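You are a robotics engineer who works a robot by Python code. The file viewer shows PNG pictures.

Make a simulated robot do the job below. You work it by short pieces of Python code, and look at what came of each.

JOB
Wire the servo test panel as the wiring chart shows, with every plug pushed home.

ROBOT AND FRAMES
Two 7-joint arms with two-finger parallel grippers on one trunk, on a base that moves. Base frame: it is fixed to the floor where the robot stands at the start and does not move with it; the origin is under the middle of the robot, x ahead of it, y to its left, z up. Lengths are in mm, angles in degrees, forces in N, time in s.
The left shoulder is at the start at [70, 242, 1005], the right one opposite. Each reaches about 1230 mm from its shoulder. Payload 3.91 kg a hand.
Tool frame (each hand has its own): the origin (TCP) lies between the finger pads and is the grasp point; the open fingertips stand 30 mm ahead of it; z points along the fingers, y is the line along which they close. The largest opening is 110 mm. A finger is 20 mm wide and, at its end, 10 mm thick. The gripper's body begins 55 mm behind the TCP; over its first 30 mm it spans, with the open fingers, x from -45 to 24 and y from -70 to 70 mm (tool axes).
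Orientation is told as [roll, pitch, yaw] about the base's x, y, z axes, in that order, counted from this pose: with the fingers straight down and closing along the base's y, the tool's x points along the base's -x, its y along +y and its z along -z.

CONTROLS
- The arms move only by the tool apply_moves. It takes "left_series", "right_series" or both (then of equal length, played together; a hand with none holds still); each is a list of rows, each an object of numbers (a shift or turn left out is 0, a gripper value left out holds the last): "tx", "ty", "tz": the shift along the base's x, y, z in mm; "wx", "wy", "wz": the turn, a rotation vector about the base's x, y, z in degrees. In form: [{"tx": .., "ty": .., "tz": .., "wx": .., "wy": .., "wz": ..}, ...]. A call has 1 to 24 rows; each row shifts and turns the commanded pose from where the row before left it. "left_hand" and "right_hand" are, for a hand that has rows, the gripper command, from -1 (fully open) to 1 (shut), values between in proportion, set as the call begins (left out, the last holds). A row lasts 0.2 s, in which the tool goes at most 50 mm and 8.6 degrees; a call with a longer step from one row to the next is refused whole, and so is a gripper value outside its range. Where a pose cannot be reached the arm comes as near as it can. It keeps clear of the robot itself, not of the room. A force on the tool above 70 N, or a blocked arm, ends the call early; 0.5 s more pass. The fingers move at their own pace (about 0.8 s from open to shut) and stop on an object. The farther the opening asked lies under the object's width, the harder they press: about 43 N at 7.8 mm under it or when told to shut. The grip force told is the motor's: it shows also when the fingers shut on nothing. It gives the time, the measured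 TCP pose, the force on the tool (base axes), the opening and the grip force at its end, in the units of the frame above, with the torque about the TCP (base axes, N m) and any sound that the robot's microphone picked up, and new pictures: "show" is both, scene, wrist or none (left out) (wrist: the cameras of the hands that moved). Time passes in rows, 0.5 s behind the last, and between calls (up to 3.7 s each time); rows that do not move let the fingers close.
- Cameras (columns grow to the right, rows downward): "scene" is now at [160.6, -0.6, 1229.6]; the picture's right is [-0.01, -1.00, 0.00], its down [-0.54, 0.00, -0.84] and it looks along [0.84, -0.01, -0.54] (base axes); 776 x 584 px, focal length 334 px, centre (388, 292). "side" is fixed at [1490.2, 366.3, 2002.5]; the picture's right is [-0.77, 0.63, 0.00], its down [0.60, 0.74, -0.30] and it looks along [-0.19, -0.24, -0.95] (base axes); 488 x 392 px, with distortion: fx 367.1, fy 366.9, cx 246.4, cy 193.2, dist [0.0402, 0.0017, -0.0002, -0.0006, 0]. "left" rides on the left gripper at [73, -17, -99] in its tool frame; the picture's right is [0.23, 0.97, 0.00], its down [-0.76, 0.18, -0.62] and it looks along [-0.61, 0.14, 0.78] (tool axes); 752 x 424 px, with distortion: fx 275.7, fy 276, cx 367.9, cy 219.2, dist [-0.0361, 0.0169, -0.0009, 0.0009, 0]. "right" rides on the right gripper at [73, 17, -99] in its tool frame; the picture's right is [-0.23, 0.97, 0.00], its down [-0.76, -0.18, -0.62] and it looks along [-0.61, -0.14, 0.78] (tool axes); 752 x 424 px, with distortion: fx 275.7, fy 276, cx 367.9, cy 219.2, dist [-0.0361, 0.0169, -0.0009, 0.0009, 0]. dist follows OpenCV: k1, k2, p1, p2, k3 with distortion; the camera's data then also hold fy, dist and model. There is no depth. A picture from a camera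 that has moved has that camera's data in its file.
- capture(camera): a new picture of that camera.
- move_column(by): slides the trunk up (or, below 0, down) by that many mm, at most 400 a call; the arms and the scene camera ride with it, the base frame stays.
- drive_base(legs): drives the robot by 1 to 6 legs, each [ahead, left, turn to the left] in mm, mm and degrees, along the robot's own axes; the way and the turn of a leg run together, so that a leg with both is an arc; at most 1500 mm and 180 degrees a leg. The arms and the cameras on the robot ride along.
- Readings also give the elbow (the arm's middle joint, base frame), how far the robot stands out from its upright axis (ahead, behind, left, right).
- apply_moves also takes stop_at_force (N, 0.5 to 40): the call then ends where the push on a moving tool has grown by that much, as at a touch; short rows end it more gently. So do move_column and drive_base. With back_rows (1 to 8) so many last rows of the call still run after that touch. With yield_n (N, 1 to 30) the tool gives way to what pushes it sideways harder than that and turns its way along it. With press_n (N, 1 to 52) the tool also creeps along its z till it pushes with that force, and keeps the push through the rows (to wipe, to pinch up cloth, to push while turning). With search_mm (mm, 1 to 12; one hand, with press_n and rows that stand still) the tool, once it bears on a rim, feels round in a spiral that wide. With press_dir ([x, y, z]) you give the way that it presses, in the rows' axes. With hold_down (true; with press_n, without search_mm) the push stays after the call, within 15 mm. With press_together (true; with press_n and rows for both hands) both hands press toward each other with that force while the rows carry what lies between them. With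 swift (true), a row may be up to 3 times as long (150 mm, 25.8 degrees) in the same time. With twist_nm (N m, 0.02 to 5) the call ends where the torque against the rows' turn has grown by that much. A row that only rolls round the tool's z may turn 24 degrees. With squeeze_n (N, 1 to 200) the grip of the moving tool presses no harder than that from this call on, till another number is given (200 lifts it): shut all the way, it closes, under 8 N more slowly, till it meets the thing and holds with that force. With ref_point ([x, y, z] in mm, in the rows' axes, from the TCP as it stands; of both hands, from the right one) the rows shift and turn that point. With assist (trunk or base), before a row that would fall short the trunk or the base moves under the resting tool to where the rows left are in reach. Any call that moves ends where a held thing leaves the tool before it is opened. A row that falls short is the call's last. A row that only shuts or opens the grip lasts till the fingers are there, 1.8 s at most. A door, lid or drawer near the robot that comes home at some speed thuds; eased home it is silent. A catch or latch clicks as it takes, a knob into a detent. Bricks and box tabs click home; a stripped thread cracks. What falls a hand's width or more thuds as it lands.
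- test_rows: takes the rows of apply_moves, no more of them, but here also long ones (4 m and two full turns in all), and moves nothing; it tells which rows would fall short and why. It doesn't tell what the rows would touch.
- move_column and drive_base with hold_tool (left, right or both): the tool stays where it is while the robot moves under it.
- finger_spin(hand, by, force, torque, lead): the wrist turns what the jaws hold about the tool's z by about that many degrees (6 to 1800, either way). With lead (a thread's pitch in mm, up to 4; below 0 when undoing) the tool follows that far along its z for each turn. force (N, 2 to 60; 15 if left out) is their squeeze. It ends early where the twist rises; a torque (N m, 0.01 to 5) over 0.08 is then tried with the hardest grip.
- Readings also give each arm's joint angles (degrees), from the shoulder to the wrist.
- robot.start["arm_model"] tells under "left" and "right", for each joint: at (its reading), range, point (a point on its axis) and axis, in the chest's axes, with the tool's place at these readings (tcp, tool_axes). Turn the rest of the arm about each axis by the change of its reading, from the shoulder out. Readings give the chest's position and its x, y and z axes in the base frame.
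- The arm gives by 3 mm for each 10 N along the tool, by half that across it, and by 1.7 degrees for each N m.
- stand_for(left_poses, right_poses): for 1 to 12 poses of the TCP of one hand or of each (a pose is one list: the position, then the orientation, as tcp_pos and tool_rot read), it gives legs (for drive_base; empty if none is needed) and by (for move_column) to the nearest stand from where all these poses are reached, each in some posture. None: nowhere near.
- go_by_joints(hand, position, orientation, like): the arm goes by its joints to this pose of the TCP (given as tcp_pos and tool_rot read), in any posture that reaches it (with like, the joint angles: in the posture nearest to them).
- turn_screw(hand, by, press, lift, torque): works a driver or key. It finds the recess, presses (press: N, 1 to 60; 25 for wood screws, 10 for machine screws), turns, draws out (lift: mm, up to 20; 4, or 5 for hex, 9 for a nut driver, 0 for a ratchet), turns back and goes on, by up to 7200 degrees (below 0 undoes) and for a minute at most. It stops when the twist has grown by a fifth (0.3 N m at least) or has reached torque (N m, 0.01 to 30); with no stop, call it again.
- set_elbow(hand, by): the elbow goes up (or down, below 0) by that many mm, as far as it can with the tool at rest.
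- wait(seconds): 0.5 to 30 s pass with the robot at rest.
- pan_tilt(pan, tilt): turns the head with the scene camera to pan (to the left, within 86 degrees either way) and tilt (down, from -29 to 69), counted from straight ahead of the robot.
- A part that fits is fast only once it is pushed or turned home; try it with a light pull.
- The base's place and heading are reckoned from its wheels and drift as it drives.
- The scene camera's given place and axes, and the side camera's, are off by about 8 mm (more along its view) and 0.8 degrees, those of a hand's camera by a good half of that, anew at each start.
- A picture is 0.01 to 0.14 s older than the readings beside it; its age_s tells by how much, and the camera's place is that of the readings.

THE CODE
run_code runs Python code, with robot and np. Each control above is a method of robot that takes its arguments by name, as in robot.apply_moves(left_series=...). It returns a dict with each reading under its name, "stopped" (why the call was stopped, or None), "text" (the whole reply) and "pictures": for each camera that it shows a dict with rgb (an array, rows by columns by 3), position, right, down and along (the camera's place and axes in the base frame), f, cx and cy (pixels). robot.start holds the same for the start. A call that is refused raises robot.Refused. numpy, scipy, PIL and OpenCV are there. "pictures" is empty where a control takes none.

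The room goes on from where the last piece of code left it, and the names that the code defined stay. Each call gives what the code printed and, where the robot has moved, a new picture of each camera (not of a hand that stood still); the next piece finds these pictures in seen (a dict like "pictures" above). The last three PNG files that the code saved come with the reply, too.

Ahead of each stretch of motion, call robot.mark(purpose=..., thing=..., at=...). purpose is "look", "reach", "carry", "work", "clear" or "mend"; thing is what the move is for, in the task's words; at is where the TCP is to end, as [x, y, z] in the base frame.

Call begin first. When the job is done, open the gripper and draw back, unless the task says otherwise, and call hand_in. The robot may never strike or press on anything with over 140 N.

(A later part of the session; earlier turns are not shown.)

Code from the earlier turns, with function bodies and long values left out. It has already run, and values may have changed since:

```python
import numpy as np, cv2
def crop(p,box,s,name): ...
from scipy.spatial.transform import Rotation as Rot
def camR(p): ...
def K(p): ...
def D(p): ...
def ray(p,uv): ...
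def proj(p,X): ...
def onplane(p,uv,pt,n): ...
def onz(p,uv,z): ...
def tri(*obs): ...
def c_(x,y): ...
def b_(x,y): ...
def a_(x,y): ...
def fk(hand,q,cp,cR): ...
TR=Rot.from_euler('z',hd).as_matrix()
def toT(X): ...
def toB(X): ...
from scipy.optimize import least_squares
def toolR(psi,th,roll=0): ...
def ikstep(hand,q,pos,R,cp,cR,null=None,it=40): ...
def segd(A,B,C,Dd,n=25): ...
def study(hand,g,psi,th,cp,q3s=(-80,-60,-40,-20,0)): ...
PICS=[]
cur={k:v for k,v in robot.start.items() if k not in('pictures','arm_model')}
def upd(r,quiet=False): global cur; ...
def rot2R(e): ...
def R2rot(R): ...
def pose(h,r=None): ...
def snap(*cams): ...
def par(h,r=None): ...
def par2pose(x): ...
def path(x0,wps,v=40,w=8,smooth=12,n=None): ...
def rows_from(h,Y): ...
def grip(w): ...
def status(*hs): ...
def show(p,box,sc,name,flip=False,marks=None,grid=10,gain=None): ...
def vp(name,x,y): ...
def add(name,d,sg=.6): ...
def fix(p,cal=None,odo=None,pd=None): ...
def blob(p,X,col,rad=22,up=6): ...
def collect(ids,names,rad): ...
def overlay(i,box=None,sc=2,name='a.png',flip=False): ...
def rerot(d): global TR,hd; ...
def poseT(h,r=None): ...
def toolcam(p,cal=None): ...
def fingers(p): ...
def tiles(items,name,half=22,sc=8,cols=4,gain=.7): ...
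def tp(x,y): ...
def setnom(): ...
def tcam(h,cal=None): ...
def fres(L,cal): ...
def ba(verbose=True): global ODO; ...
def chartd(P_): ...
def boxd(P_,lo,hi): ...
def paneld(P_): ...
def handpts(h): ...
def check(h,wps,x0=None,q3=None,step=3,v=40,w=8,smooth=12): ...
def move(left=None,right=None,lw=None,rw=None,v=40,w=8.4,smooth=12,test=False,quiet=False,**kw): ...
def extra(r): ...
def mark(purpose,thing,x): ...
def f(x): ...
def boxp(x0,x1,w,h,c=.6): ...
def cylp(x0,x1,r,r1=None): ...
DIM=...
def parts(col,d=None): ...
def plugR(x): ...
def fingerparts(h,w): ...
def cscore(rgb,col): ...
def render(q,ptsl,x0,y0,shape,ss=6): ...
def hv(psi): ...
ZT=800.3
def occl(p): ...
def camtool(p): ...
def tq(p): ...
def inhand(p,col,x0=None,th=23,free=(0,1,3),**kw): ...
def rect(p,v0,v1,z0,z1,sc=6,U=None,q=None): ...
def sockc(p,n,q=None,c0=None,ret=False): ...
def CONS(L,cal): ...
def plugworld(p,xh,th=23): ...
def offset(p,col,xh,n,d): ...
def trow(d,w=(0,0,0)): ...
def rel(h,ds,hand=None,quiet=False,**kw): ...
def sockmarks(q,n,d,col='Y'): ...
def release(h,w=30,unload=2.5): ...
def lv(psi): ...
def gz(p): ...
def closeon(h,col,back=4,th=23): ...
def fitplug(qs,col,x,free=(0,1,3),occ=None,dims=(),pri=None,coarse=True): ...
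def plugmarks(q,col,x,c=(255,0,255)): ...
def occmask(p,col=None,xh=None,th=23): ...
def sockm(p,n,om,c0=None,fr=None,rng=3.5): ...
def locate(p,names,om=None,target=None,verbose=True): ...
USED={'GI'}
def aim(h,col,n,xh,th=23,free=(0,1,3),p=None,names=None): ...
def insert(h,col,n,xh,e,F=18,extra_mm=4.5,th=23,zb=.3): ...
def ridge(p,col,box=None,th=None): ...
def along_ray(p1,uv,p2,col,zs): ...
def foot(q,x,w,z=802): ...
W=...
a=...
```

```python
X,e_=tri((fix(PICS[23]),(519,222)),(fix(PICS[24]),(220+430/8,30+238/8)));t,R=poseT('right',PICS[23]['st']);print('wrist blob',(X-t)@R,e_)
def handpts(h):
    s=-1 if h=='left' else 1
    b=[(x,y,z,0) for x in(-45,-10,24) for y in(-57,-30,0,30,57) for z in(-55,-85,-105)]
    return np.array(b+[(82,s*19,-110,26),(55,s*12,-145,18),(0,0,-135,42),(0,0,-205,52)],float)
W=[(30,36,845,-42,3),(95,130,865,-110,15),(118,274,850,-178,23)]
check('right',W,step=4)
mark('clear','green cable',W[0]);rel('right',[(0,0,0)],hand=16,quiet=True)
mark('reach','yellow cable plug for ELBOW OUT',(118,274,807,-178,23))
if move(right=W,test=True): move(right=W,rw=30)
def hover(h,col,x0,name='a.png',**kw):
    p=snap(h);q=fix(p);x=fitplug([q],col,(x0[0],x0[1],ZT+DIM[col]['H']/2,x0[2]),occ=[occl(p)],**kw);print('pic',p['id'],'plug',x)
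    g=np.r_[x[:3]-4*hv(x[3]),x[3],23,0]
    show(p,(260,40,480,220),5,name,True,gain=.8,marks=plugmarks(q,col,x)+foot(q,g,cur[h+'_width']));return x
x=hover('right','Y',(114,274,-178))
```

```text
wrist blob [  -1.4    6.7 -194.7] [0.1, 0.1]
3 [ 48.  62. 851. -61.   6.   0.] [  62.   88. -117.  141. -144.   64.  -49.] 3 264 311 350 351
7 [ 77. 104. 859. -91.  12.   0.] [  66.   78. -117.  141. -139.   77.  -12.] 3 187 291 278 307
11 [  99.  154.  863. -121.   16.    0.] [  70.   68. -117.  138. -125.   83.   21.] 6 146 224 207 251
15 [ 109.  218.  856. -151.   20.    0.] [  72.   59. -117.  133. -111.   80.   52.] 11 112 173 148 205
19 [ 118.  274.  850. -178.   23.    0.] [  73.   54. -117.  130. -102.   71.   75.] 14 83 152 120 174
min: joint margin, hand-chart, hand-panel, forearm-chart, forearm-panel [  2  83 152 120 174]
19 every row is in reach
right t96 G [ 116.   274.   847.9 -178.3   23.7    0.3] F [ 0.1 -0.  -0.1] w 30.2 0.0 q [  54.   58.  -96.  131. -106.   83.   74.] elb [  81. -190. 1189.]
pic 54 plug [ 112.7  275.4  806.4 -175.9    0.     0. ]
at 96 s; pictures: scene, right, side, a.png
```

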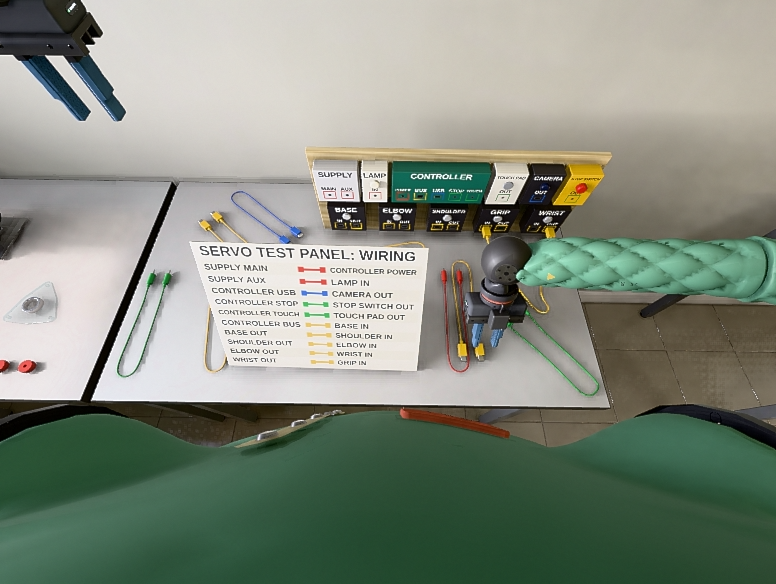

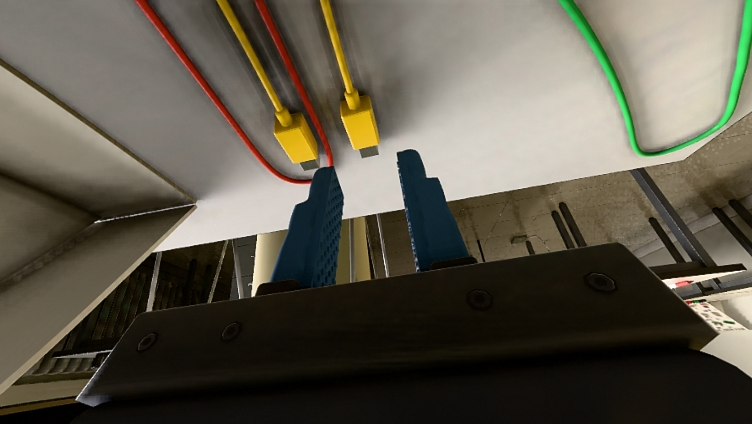

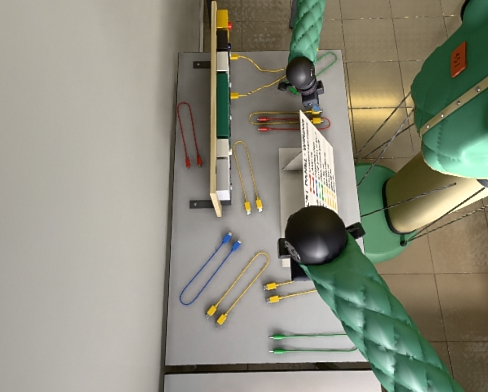

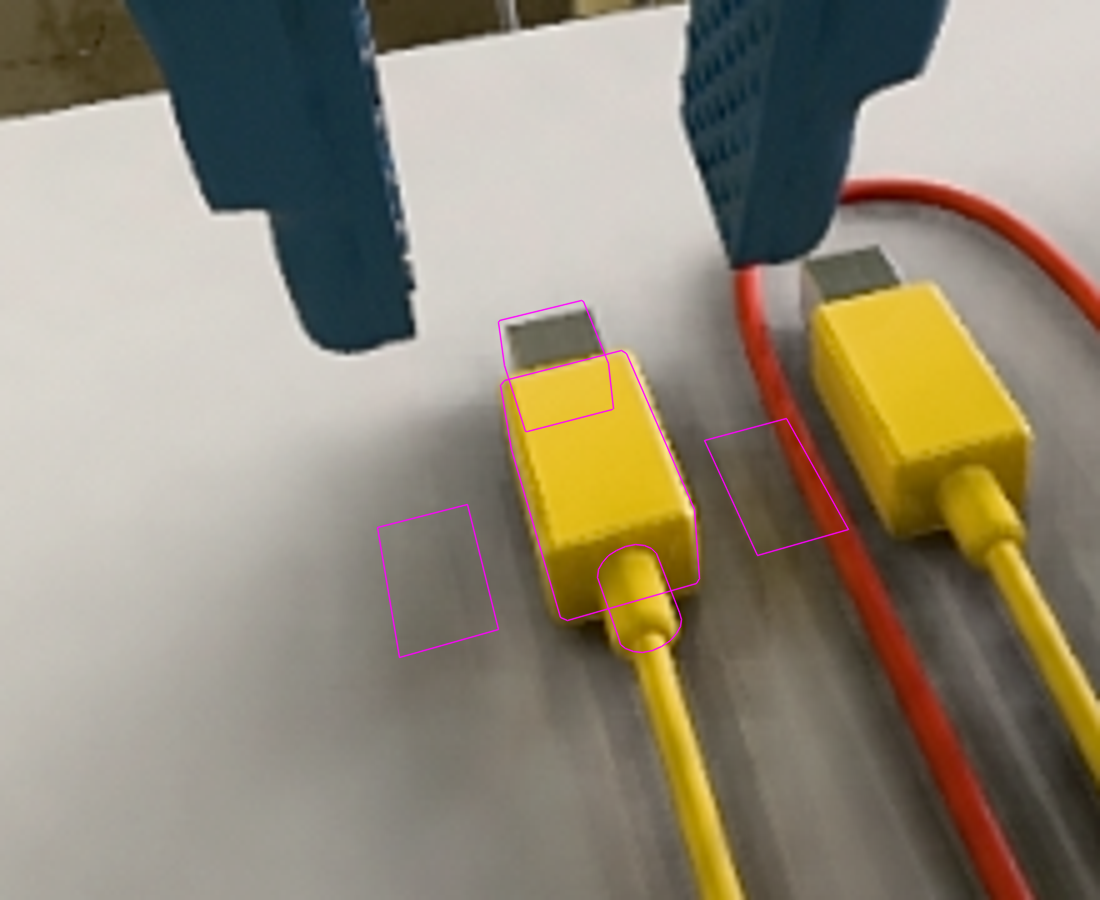

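```python
CUM={h:np.zeros(3) for h in('left','right')};ERR={h:[] for h in CUM}
ERR['right'].append(toT(cur['right_tcp_pos'])+np.array([1,0,1.]));ERR['left'].append(toT(cur['left_tcp_pos']))
def apply(**a):
    r=robot.apply_moves(**a)
    for h in CUM:
        if h+'_series' in a:
            CUM[h]=CUM[h]+np.array([[w.get(k,0) for k in('tx','ty','tz')] for w in a[h+'_series']]).sum(0)@TR
            if r['stopped'] or 'press_n' in a or 'fell short' in r['text']: ERR[h]=[];CUM[h]=np.zeros(3)
            if np.linalg.norm(r[h+'_ft_force'])<2.2: ERR[h].append(toT(r[h+'_tcp_pos'])-CUM[h])
    return r
def cerr(h):
    """measured minus commanded position"""
    if len(ERR[h])<1:return np.zeros(3)
    return toT(cur[h+'_tcp_pos'])-CUM[h]-np.mean(ERR[h][-8:],0)
def rows_from(h,Y):
    p,R=pose(h);p=p-TR@np.clip(cerr(h),-4,4);out=[]
    for x in Y:
        p1,R1=par2pose(x);d=p1-p;w=Rot.from_matrix(R1@R.T).as_rotvec(degrees=True)
        out.append(dict(tx=d[0],ty=d[1],tz=d[2],wx=w[0],wy=w[1],wz=w[2]));p,R=p1,R1
    return [{k:round(float(v),3) for k,v in r.items()} for r in out]
def rel(h,ds,hand=None,quiet=False,**kw):
    a={h+'_series':[trow(d[:3],d[3:] if len(d)>3 else(0,0,0)) for d in ds]}
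    if hand is not None:a[h+'_hand']=grip(hand)
    r=upd(apply(**a,**kw),True);extra(r)
    if not quiet:status(h)
    return r
def move(left=None,right=None,lw=None,rw=None,v=40,w=8.4,smooth=12,test=False,quiet=False,**kw):
    W={h:x for h,x in(('left',left),('right',right)) if x is not None}
    n=max(len(path(par(h),x,v,w,smooth)) for h,x in W.items())
    RS={h:rows_from(h,path(par(h),x,v,w,smooth,n)) for h,x in W.items()}
    if test:
        out={h+'_series':rows_from(h,path(par(h),x,v,w,smooth,min(n,24))) for h,x in W.items()}
        t=robot.test_rows(**out)['text'];print(n,t);return t=='every row is in reach'
    k=int(np.ceil(n/24));sz=int(np.ceil(n/k))
    for i in range(0,n,sz):
        a={h+'_series':RS[h][i:i+sz] for h in W}
        if i==0:
            if lw is not None:a['left_hand']=grip(lw)
            if rw is not None:a['right_hand']=grip(rw)
        r=upd(apply(**a,**kw),True);extra(r)
        if r['stopped']:break
    if not quiet: status(*W);print('   err',[cerr(h) for h in W])
    return r
def descend(h,x,w=None,off=0,back=4,th=23,z=807.1):
    ps=x[3];cp=par(h)[3];ps=cp+(ps-cp+180)%360-180;g=x[:3]-back*hv(ps)+off*lv(ps)
    z0=par(h)[2]
    move(**{h:[(g[0],g[1],min(z0-8,z+22),ps,th),(g[0],g[1],z,ps,th)],h[0]+'w':w},v=12,smooth=3)
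    F=np.array(cur[h+'_ft_force']);return F[2]<2.5 and abs(par(h)[2]-z)<1.8
def closeon(h,col,back=4,th=23):
    r=rel(h,[(0,0,0)],hand=0);p=snap(h);z=ZT+DIM[col]['H']/2-gz(p)
    xh,c=inhand(p,col,(back,0,z,0),th,coarse=False);print('pic',p['id'],'in hand',xh)
    show(p,(290,120,450,240),6,'h.png',True,gain=.7,marks=plugmarks(c,col,xh));return xh
x[3]=-177
if descend('right',x,24,1.5): xh=closeon('right','Y')
W=[(120,272,870,-172,23),(175,265,975,-120,20),(290,300,1060,-50,16),(350,335,1020,-12,14),(372,385,910,0,14),(376,440,872,0,16),(386,446.5,860,0,23)]
check('right',W,q3=-105,step=2)
```

```text
right t97 G [ 116.6  272.5  807.  -177.1   22.8    0. ] F [-3.  -0.8  1.2] w 24.4 0.1 q [  52.   57.  -98.  127. -110.   80.   71.] elb [  78. -184. 1175.]
   err [array([-0.2, -1.6, -0.1])]
right t98 G [ 116.7  272.6  807.  -176.5   22.9    0.1] F [-0.5  1.   2.8] w 15.8 43.5 q [  52.   57.  -98.  127. -110.   80.   71.] elb [  79. -183. 1176.]
pic 55 in hand [ 2.8 -0.1  0.1 -0.4  0.   0. ]
0 [ 118.  272.  826. -175.   23.    0.] [  60.   56. -105.  128. -106.   78.   71.] 16 83 152 117 177
2 [ 127.  271.  884. -165.   23.    0.] [  66.   56. -105.  132. -103.   84.   65.] 12 71 144 109 176
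4 [ 144.  269.  915. -150.   22.    0.] [  69.   54. -105.  134. -103.   89.   53.] 10 63 137 102 179
6 [ 160.  267.  947. -134.   21.    0.] [  73.   53. -105.  135. -104.   94.   41.] 9 61 139 107 190
8 [ 178.  266.  976. -119.   20.    0.] [  77.   52. -105.  137. -105.   97.   27.] 7 38 150 121 205
10 [ 203.  273.  996. -103.   19.    0.] [  79.   51. -105.  137. -107.   98.   13.] 7 29 158 128 212
12 [ 228.  281. 1014.  -88.   18.    0.] [  82.   50. -105.  137. -110.   98.   -2.] 7 37 148 141 219
14 [ 254.  289. 1033.  -72.   17.    0.] [  85.   50. -105.  137. -111.   96.  -18.] 7 53 138 157 227
16 [ 279.  297. 1052.  -56.   16.    0.] [  88.   50. -105.  137. -112.   93.  -34.] 7 72 132 177 235
18 [ 304.  308. 1050.  -41.   16.    0.] [  88.   50. -105.  135. -115.   89.  -51.] 9 73 118 179 225
20 [ 329.  323. 1034.  -25.   15.    0.] [  87.   50. -105.  132. -117.   84.  -68.] 12 62 95 170 203
22 [ 352.  340. 1009.  -11.   14.    0.] [  85.   48. -105.  129. -119.   79.  -83.] 15 48 68 155 172
24 [366. 371. 941.  -3.  14.   0.] [  78.   44. -105.  123. -125.   75.  -89.] 21 19 33 100 112
26 [375. 421. 885.  -0.  15.   0.] [  73.   38. -105.  118. -130.   74.  -90.] 26 46 30 55 75
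28 [386. 447. 860.   0.  23.   0.] [  69.   35. -105.  116. -142.   75.  -86.] 22 28 31 28 76
min: joint margin, hand-chart, hand-panel, forearm-chart, forearm-panel [ 7 19 30 28 72]
at 98 s; pictures: scene, right, side, h.png
```

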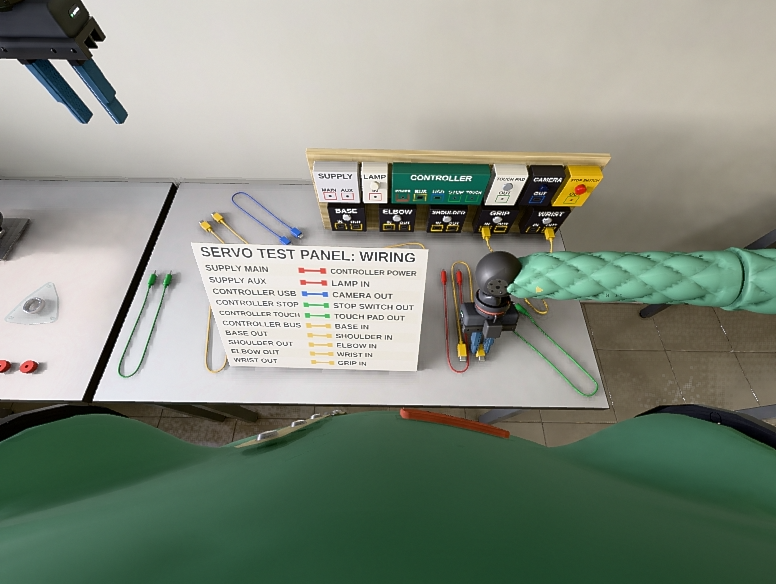

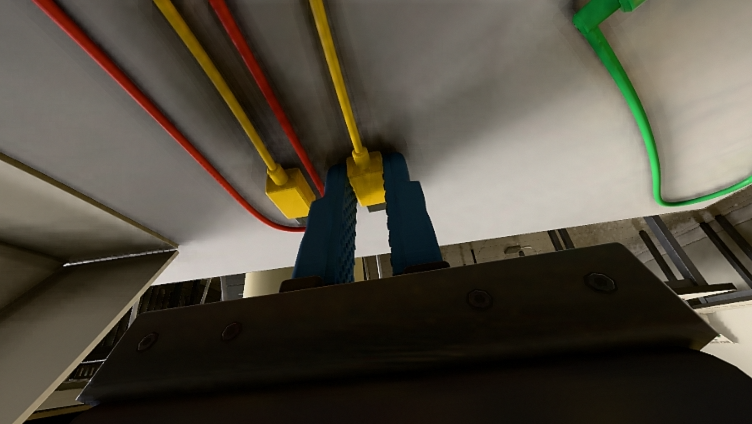

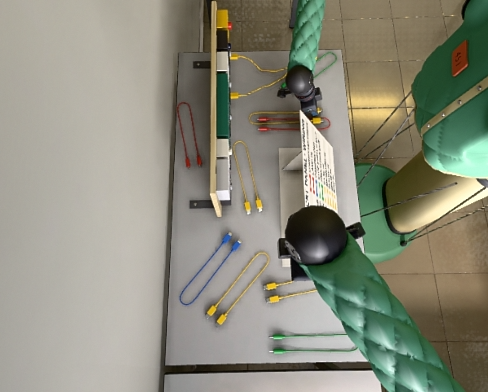

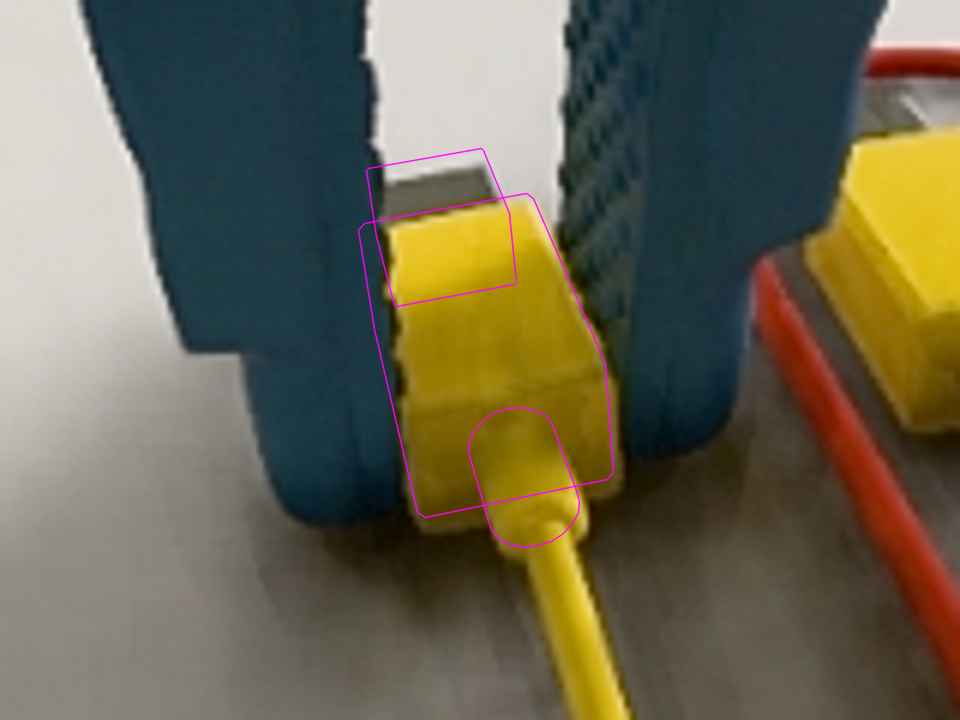

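```python
xh[2]=-.5
W=[(120,270,870,-172,23),(180,240,975,-120,20),(295,275,1060,-50,16),(355,335,1010,-5,14)]
mark('carry','yellow cable plug to ELBOW OUT',(386,446.5,860,0,23))
if move(right=W,test=True): move(right=W)
def look(box1=(400,200,620,410),box2=(215,40,360,230)):
    a=snap('scene','side');print([k['id'] for k in a]);show(a[0],box1,1000/(box1[2]-box1[0]),'b.png');show(a[1],box2,800/(box2[2]-box2[0]),'c.png');return a
a=look()
```

```text
23 every row is in reach
right t103 G [ 354.1  333.1 1009.2   -5.3   13.9   -0.4] F [-0.5 -0.9 -0.2] w 15.8 42.8 q [  84.   50. -104.  130. -119.   79.  -89.] elb [ 195. -143. 1332.]
   err [array([-0.4, -0.8, -0.4])]
[56, 57]
at 103 s; pictures: scene, right, side, b.png, c.png
```

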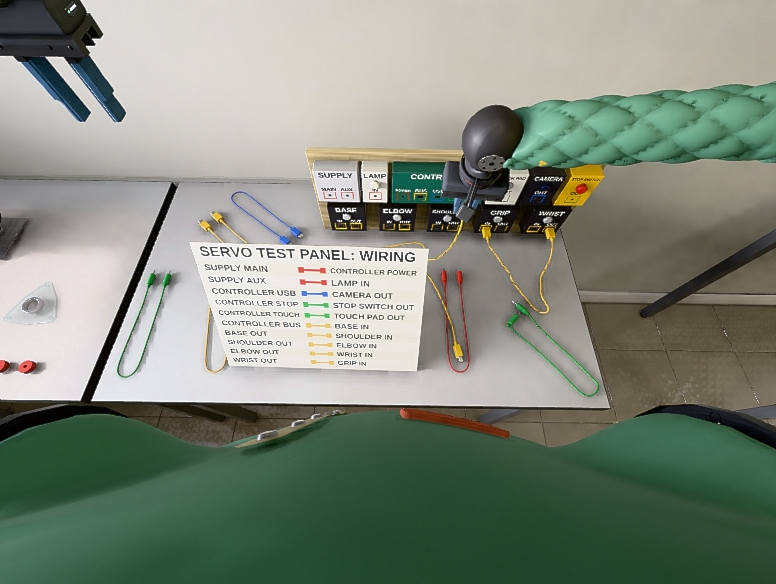

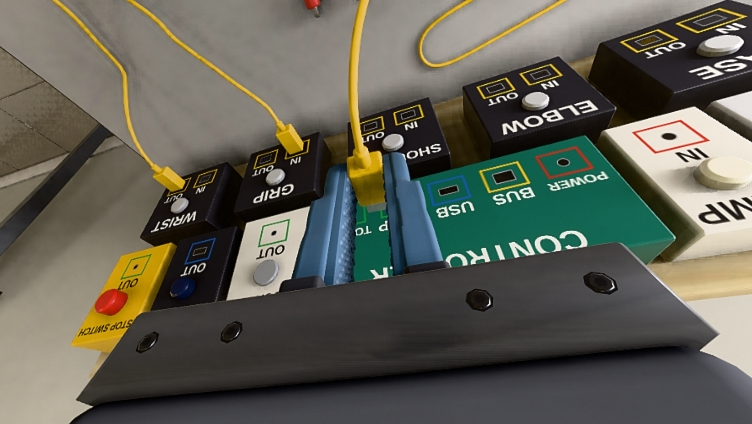

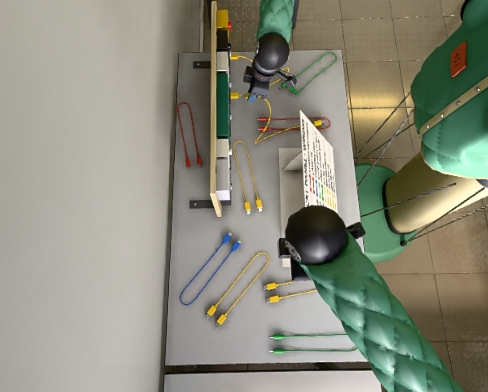

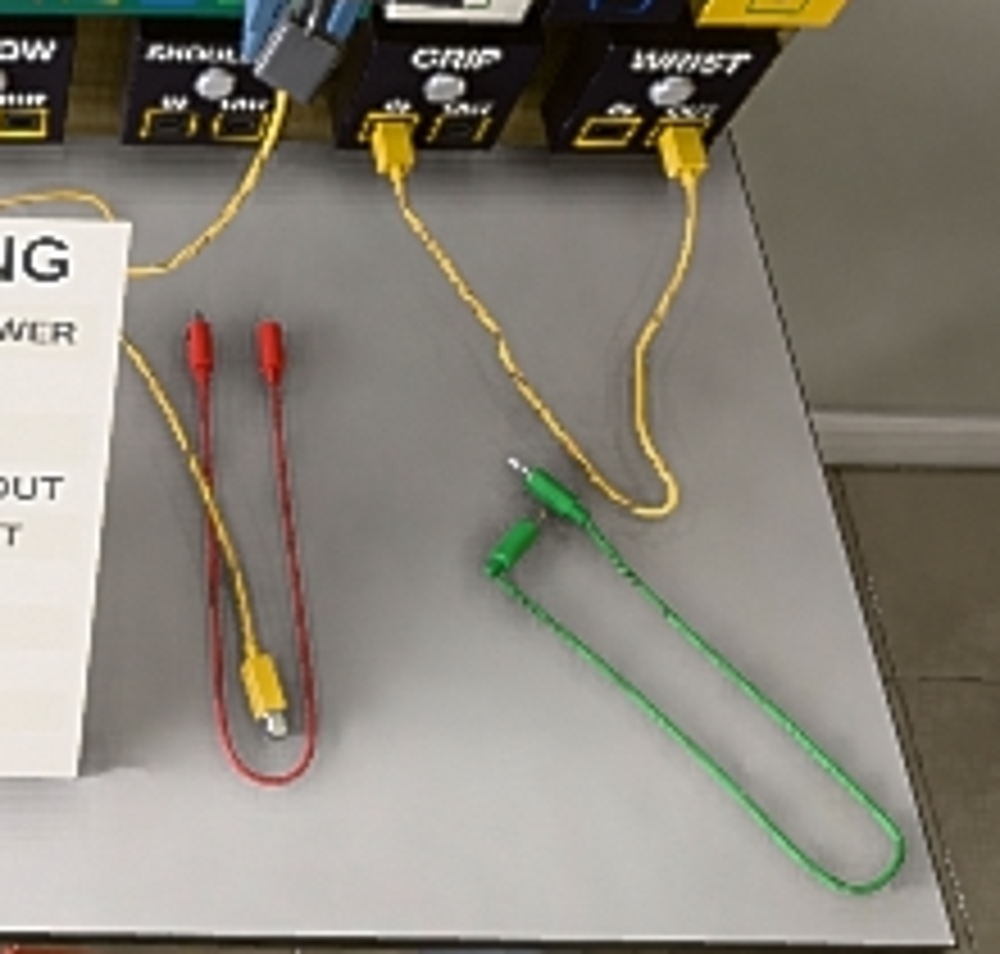

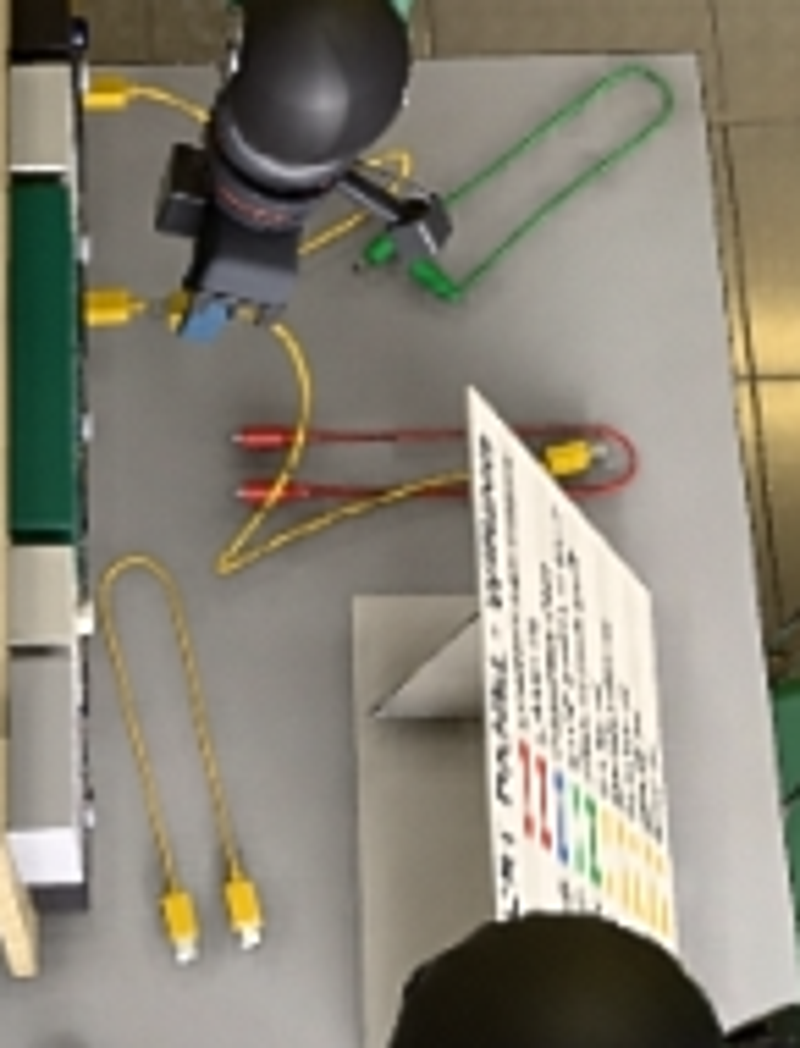

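```python
pu1=snap('right');print(pu1['id'])
W=[(372,372,915,0,14),(375,436,872,0,16),(379,446.5,862,0,22),(386,446.5,860,0,23)]
check('right',W,step=2,v=30)
if move(right=W,test=True,v=30): move(right=W,v=30,smooth=6)
xh,e=aim('right','Y','EO',xh)
```

```text
58
0 [356. 338. 997.  -5.  14.  -0.] [  82.   49. -103.  128. -120.   78.  -91.] 16 48 59 150 160
2 [365. 358. 949.  -2.  14.  -0.] [  78.   46. -103.  124. -124.   76.  -93.] 20 26 35 112 119
4 [372. 385. 907.  -0.  14.  -0.] [  74.   43. -103.  120. -128.   74.  -93.] 24 36 30 79 87
6 [375. 427. 878.   0.  16.   0.] [  71.   38. -104.  117. -132.   75.  -90.] 27 50 31 48 73
8 [386. 446. 860.   0.  23.   0.] [  68.   35. -104.  116. -142.   76.  -87.] 22 28 31 27 77
min: joint margin, hand-chart, hand-panel, forearm-chart, forearm-panel [16 26 30 27 73]
8 every row is in reach
right t105 G [385.1 445.8 859.1  -0.3  23.    0. ] F [-0.1  0.   0.1] w 15.8 42.8 q [  72.   35. -108.  117. -142.   74.  -83.] elb [ 260.  -30. 1230.]
   err [array([-0.6, -0.4, -0.6])]
pic 59 in hand [ 2.5 -0.1 -0.5 -0.4  0.   0. ]
    BI [2.25, 0.25] score 0.93 vis 43 53
    BO [1.88, 0.25] score 0.91 vis 43 53
    EI [0.75, 0.12] score 0.93 vis 22 46
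    EO [0.12, 0.12] score 0.96 vis 14 14
    SI [-0.88, 0.0] score 0.94 vis 43 53
    SO [-1.25, 0.0] score 0.94 vis 43 53
panel shift [-1.81, 0.41, 1.17]
tip [414.3 446.4 859.6] socket-tip [8.88, 0.52, 0.72] plug ypr [-0.5 -0.   0.1]
at 105 s; pictures: scene, right, side, a.png
```

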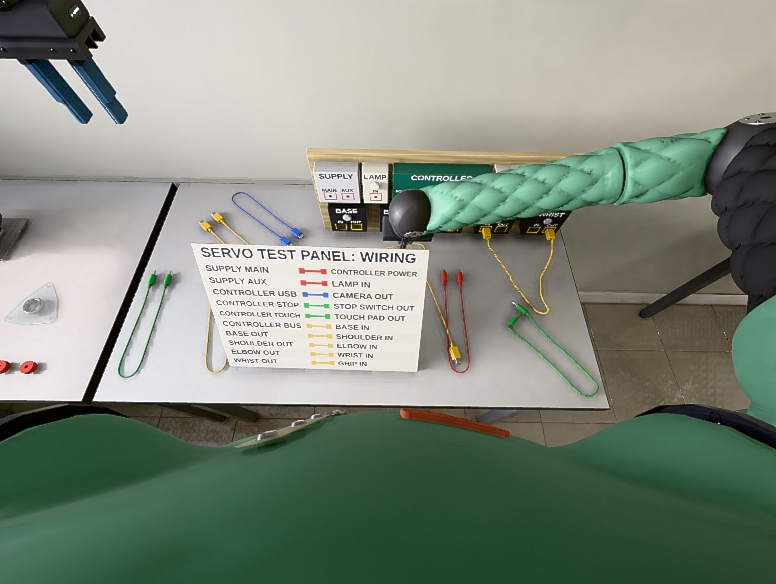

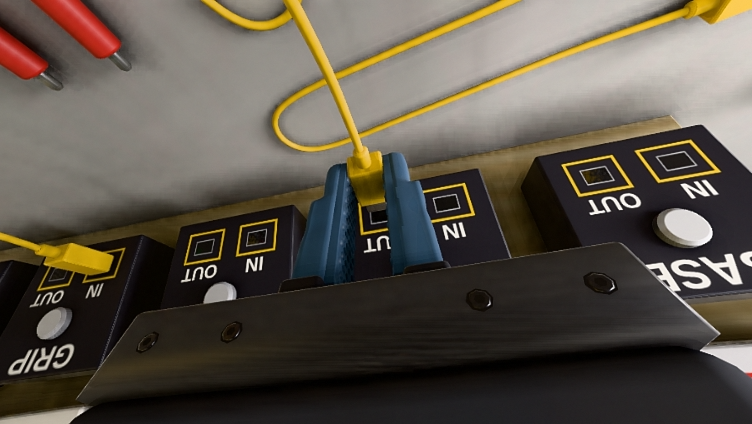

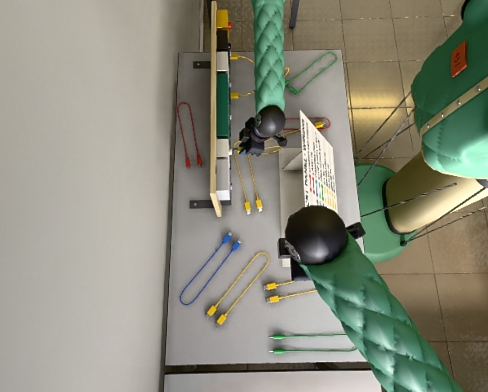

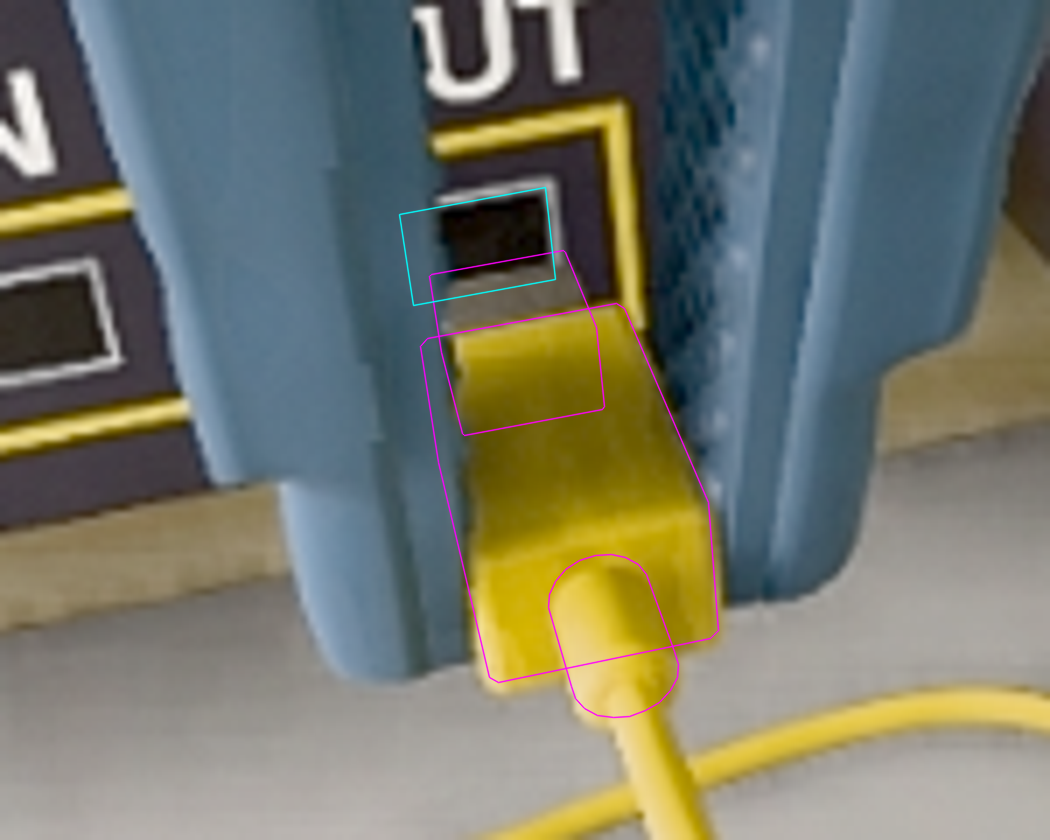

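```python
xh,e=insert('right','Y','EO',xh,e,extra_mm=5)
a=look()
```

```text
>> heard: snap
right t108 G [408.3 445.9 861.6   0.1  22.3   0. ] F [-11.1   3.   -1.3] w 15.8 43.0 q [  73.   34. -108.  115. -139.   72.  -85.] elb [ 263.  -24. 1231.]
moved [23.2  0.1  2.5  0.4 -0.7  0. ] expected 21.877340734622692
pic 60 in hand [ 2.   0.1 -0.5 -0.3  0.   0. ]
    BI [0.75, -0.5] score 0.93 vis 38 50
    BO [0.25, -0.5] score 0.93 vis 43 53
    EI [-0.75, -0.5] score 0.94 vis 40 53
    SI [-2.38, -0.62] score 0.95 vis 43 53
    SO [-2.75, -0.62] score 0.95 vis 43 53
panel shift [-1.47, -1.05, 0.5]
tip [436.5 445.2 859.9] socket-tip [-13.01, 0.21, -0.2] plug ypr [-0.2  0.8  0.1]
[61, 62]
at 108 s; pictures: scene, right, side, a.png, b.png, c.png
```

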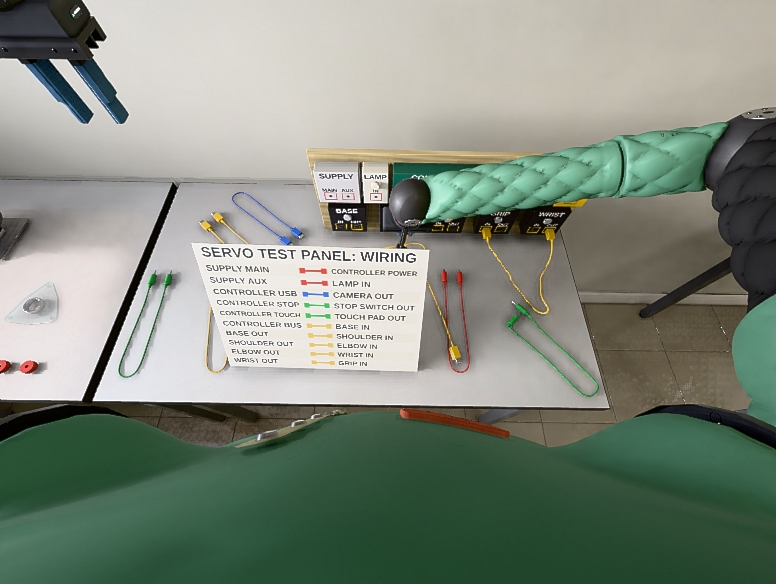

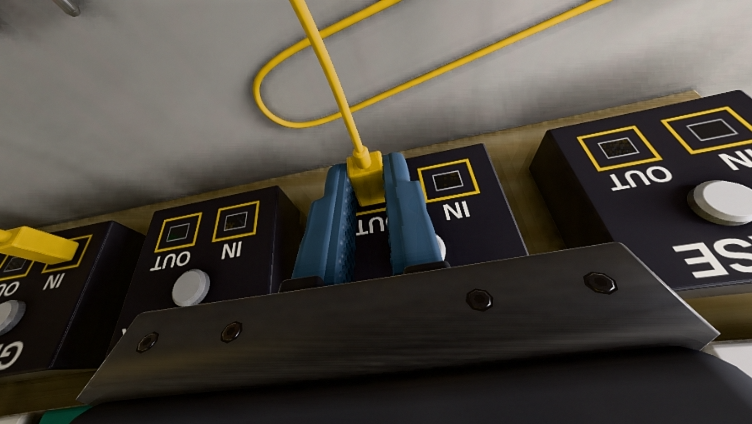

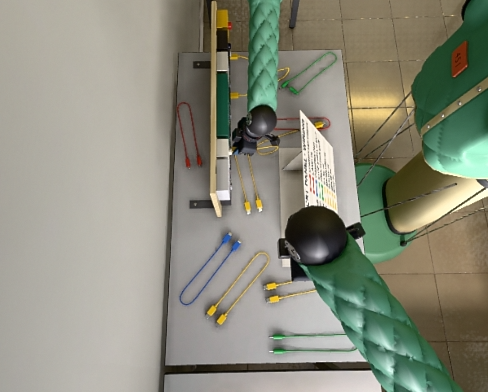

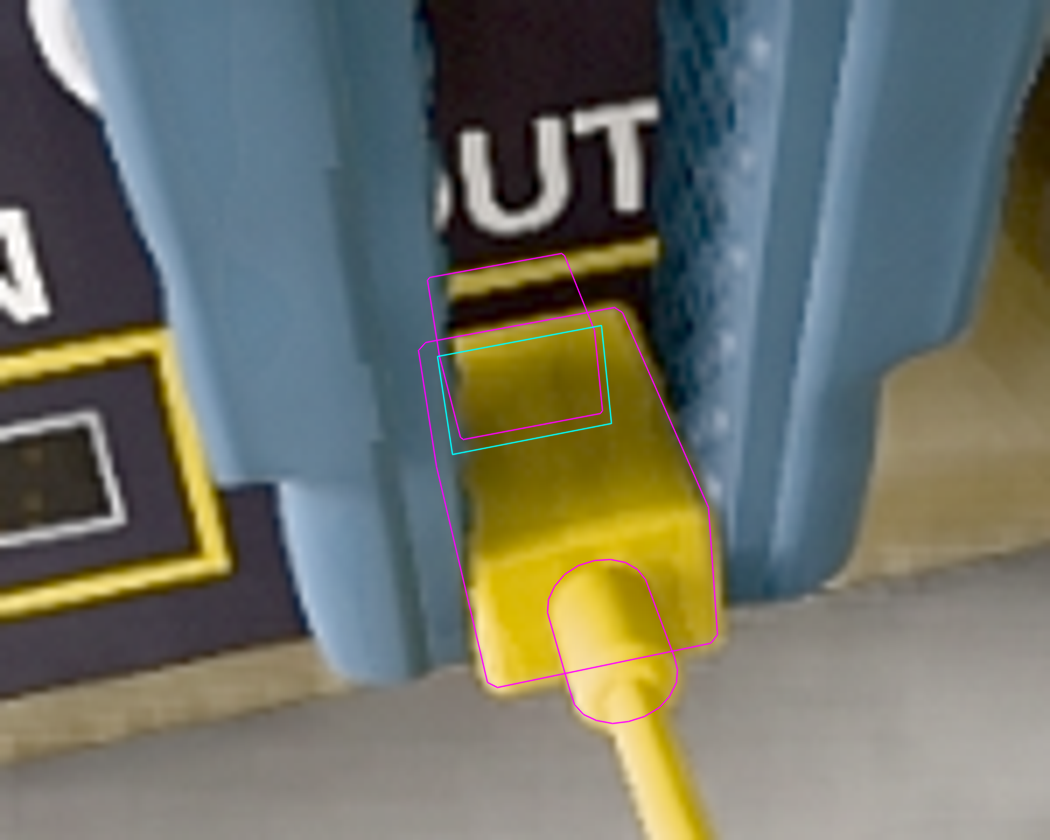

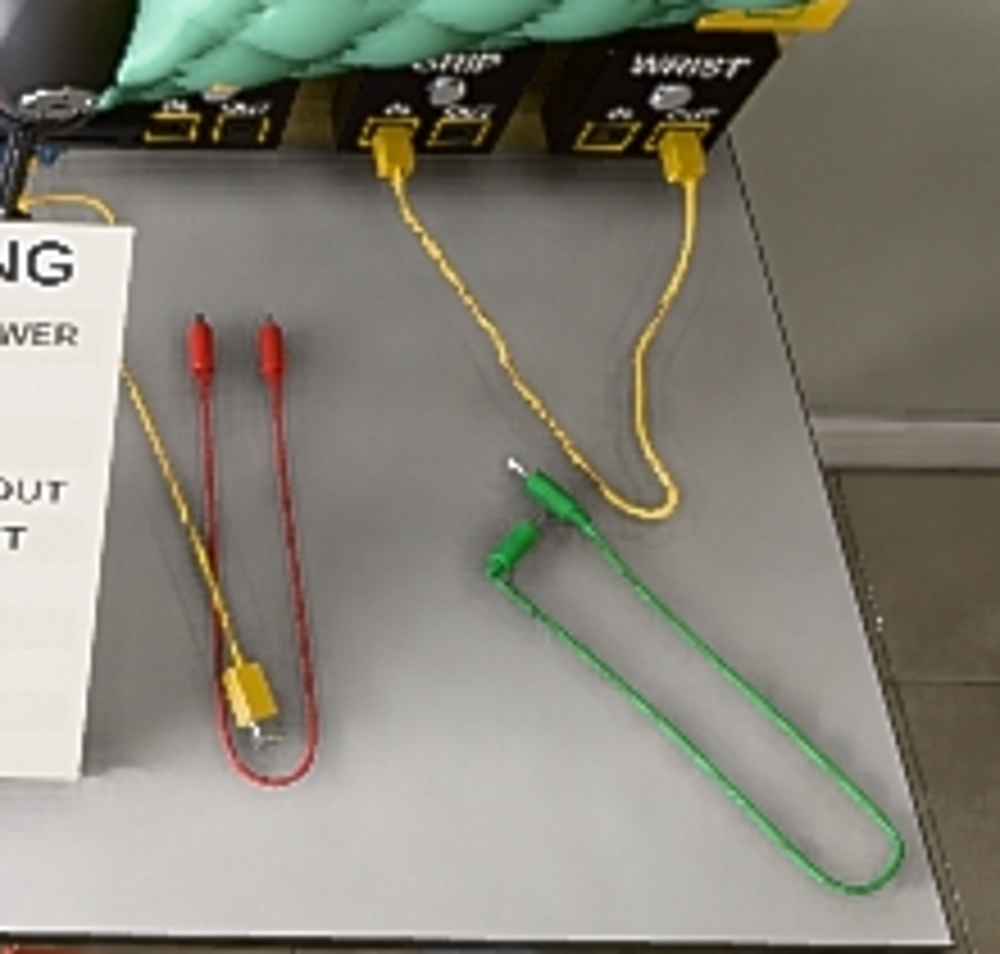

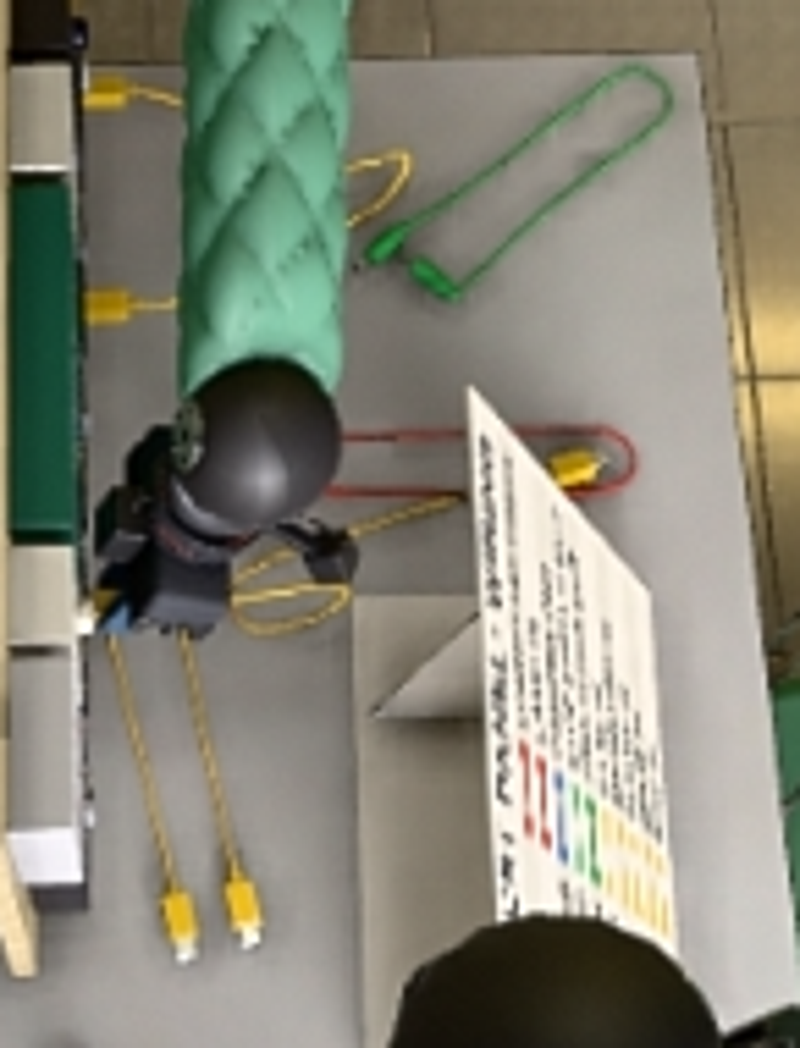

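```python
USED.add('EO')
X=onz(fix(a[0]),vp('b.png',251,693),808);print(X)
W=[(390,446,895,0,20),(368,370,925,-5,15),(320,280,925,-50,15),(200,255,900,-130,20),(135,310,868,-170,23),(117,325,850,-176,23)]
check('right',W,step=3)
mark('clear','plug in ELBOW OUT',W[0]);release('right',26,2)
mark('reach','yellow cable plug for WRIST IN',(117,325,807,-176,23))
if move(right=W,test=True): move(right=W)
x=hover('right','Y',(X[0],X[1],-168))
```

```text
[108.1 330.8 808. ]
1 [385. 427. 902.  -1.  19.   0.] [  76.   37. -108.  119. -132.   74.  -86.] 25 45 24 58 83
4 [357. 349. 925. -16.  15.   0.] [  78.   45. -108.  124. -127.   77.  -76.] 20 23 33 91 111
7 [332. 302. 925. -39.  15.   0.] [  77.   49. -108.  126. -126.   82.  -55.] 18 29 41 101 123
10 [301. 276. 921. -63.  16.   0.] [  76.   50. -108.  128. -124.   87.  -33.] 16 39 65 100 132
13 [266. 269. 914. -86.  17.   0.] [  75.   50. -108.  128. -119.   91.   -9.] 16 52 102 89 137
16 [ 231.  261.  906. -110.   19.    0.] [  74.   51. -108.  129. -113.   92.   13.] 15 60 111 88 140
19 [ 195.  259.  898. -133.   20.    0.] [  72.   52. -108.  129. -108.   90.   35.] 15 63 106 94 144
22 [ 157.  291.  879. -156.   22.    0.] [  69.   51. -108.  129. -103.   84.   58.] 15 44 119 77 151
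25 [ 117.  325.  850. -176.   23.    0.] [  65.   50. -108.  129. -104.   77.   78.] 15 32 153 68 174
min: joint margin, hand-chart, hand-panel, forearm-chart, forearm-panel [15 23 15 51 65]
25 every row is in reach
right t115 G [ 117.1  324.3  850.  -176.1   23.3    0.4] F [-0.6 -0.6 -0.2] w 25.7 0.0 q [  47.   52.  -87.  130. -108.   90.   76.] elb [  88. -155. 1131.]
   err [array([ 0.1, -0.4, -0. ])]
pic 63 plug [ 105.7  333.1  806.4 -164.1    0.     0. ]
at 115 s; pictures: scene, right, side, a.png
```

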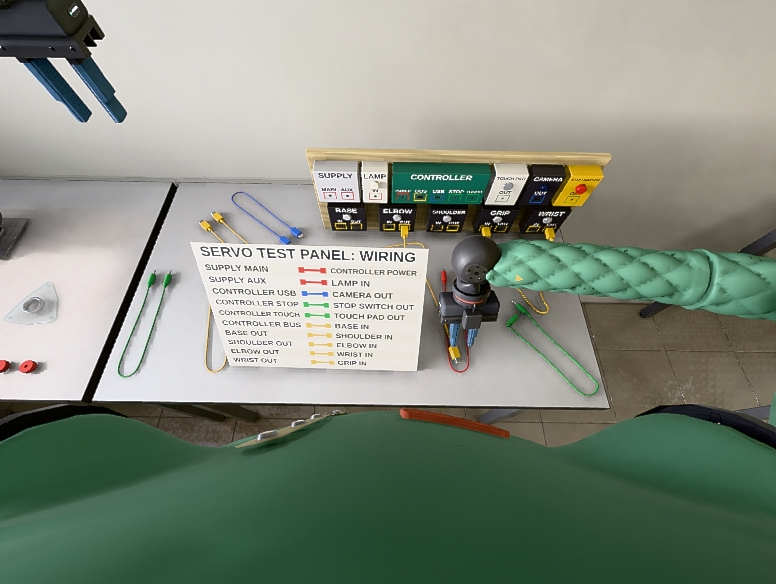

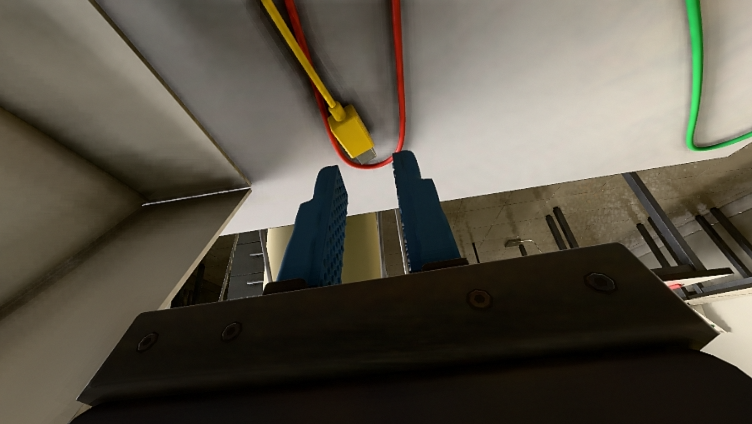

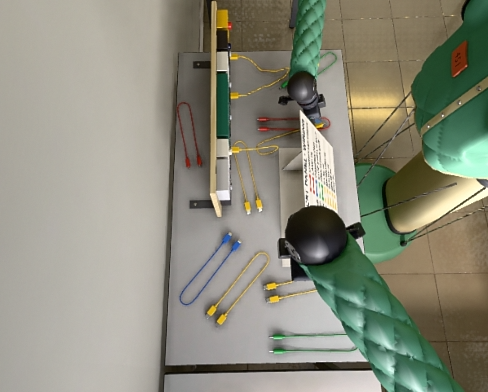

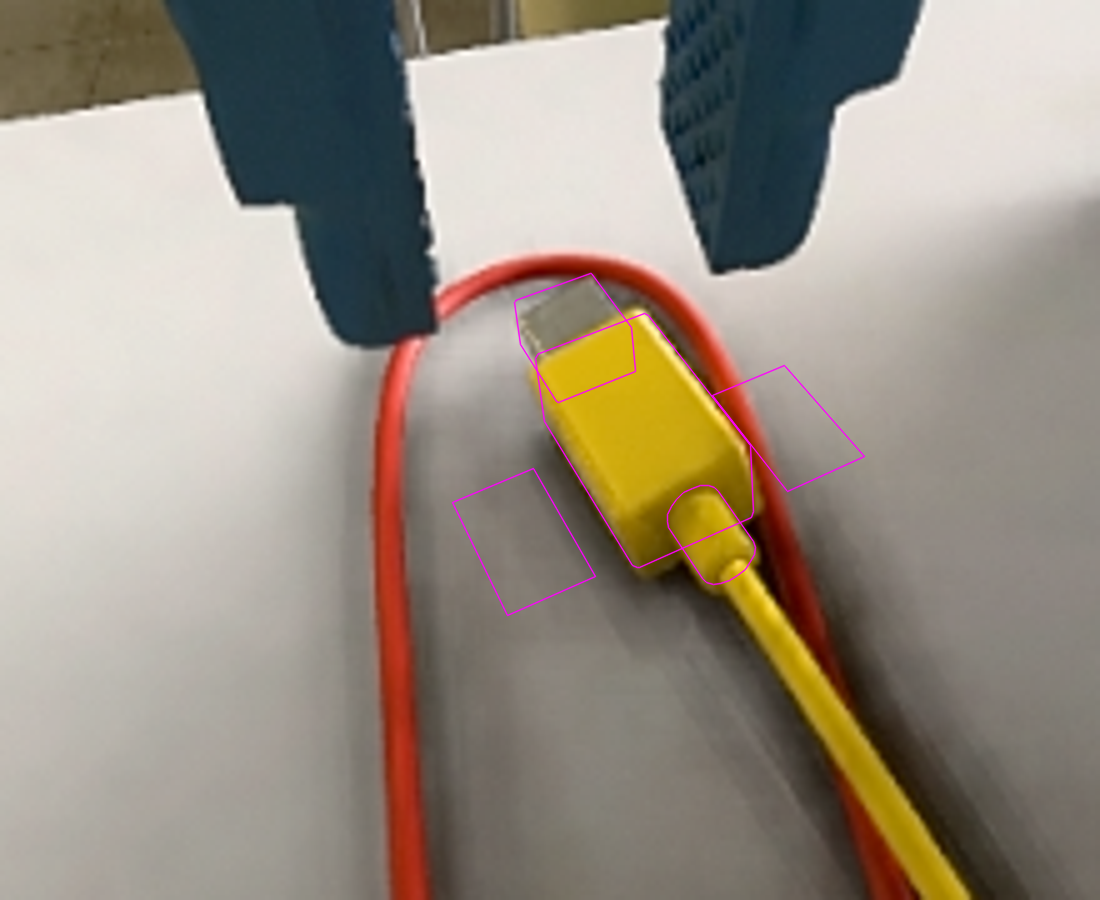

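```python
p=PICS[63];a=snap('scene','side');q=fix(p)
for fr in((0,1,3,5),(0,1,3,4,5),(0,1,2,3,4,5)):
    x1=fitplug([q,fix(a[0])],'Y',x,free=fr,occ=[occl(p),None],coarse=False,pri=[9,9,3,9,20,20]);print(x1)
pk=[((1,1,1),(529,367)),((1,-1,1),(640,308)),((-1,-1,1),(748,440)),((-1,1,1),(634,511)),((-1,1,-1),(646,580)),((-1,-1,-1),(766,510)),((1,1,-1),(538,425))]
def f(z):
    R=plugR(z);return np.concatenate([proj(q,R@(np.array(c)*[13.5,8,6])+z[:3])[0]-vp('a.png',*xy) for c,xy in pk])
r=least_squares(f,x);print(r.x,np.std(r.fun))
show(p,(300,80,400,180),10,'b.png',True,marks=plugmarks(q,'Y',x1));
```

```text
[ 105.8  333.   806.4 -163.7    0.    -3.2]
[ 105.9  333.2  806.4 -160.4   12.5   -1.2]
[ 107.   333.   807.6 -161.3    9.6   -3.9]
[ 107.7  332.9  808.  -160.9    0.8   -5.1] 0.6078599107758632
at 115 s; pictures: b.png
```

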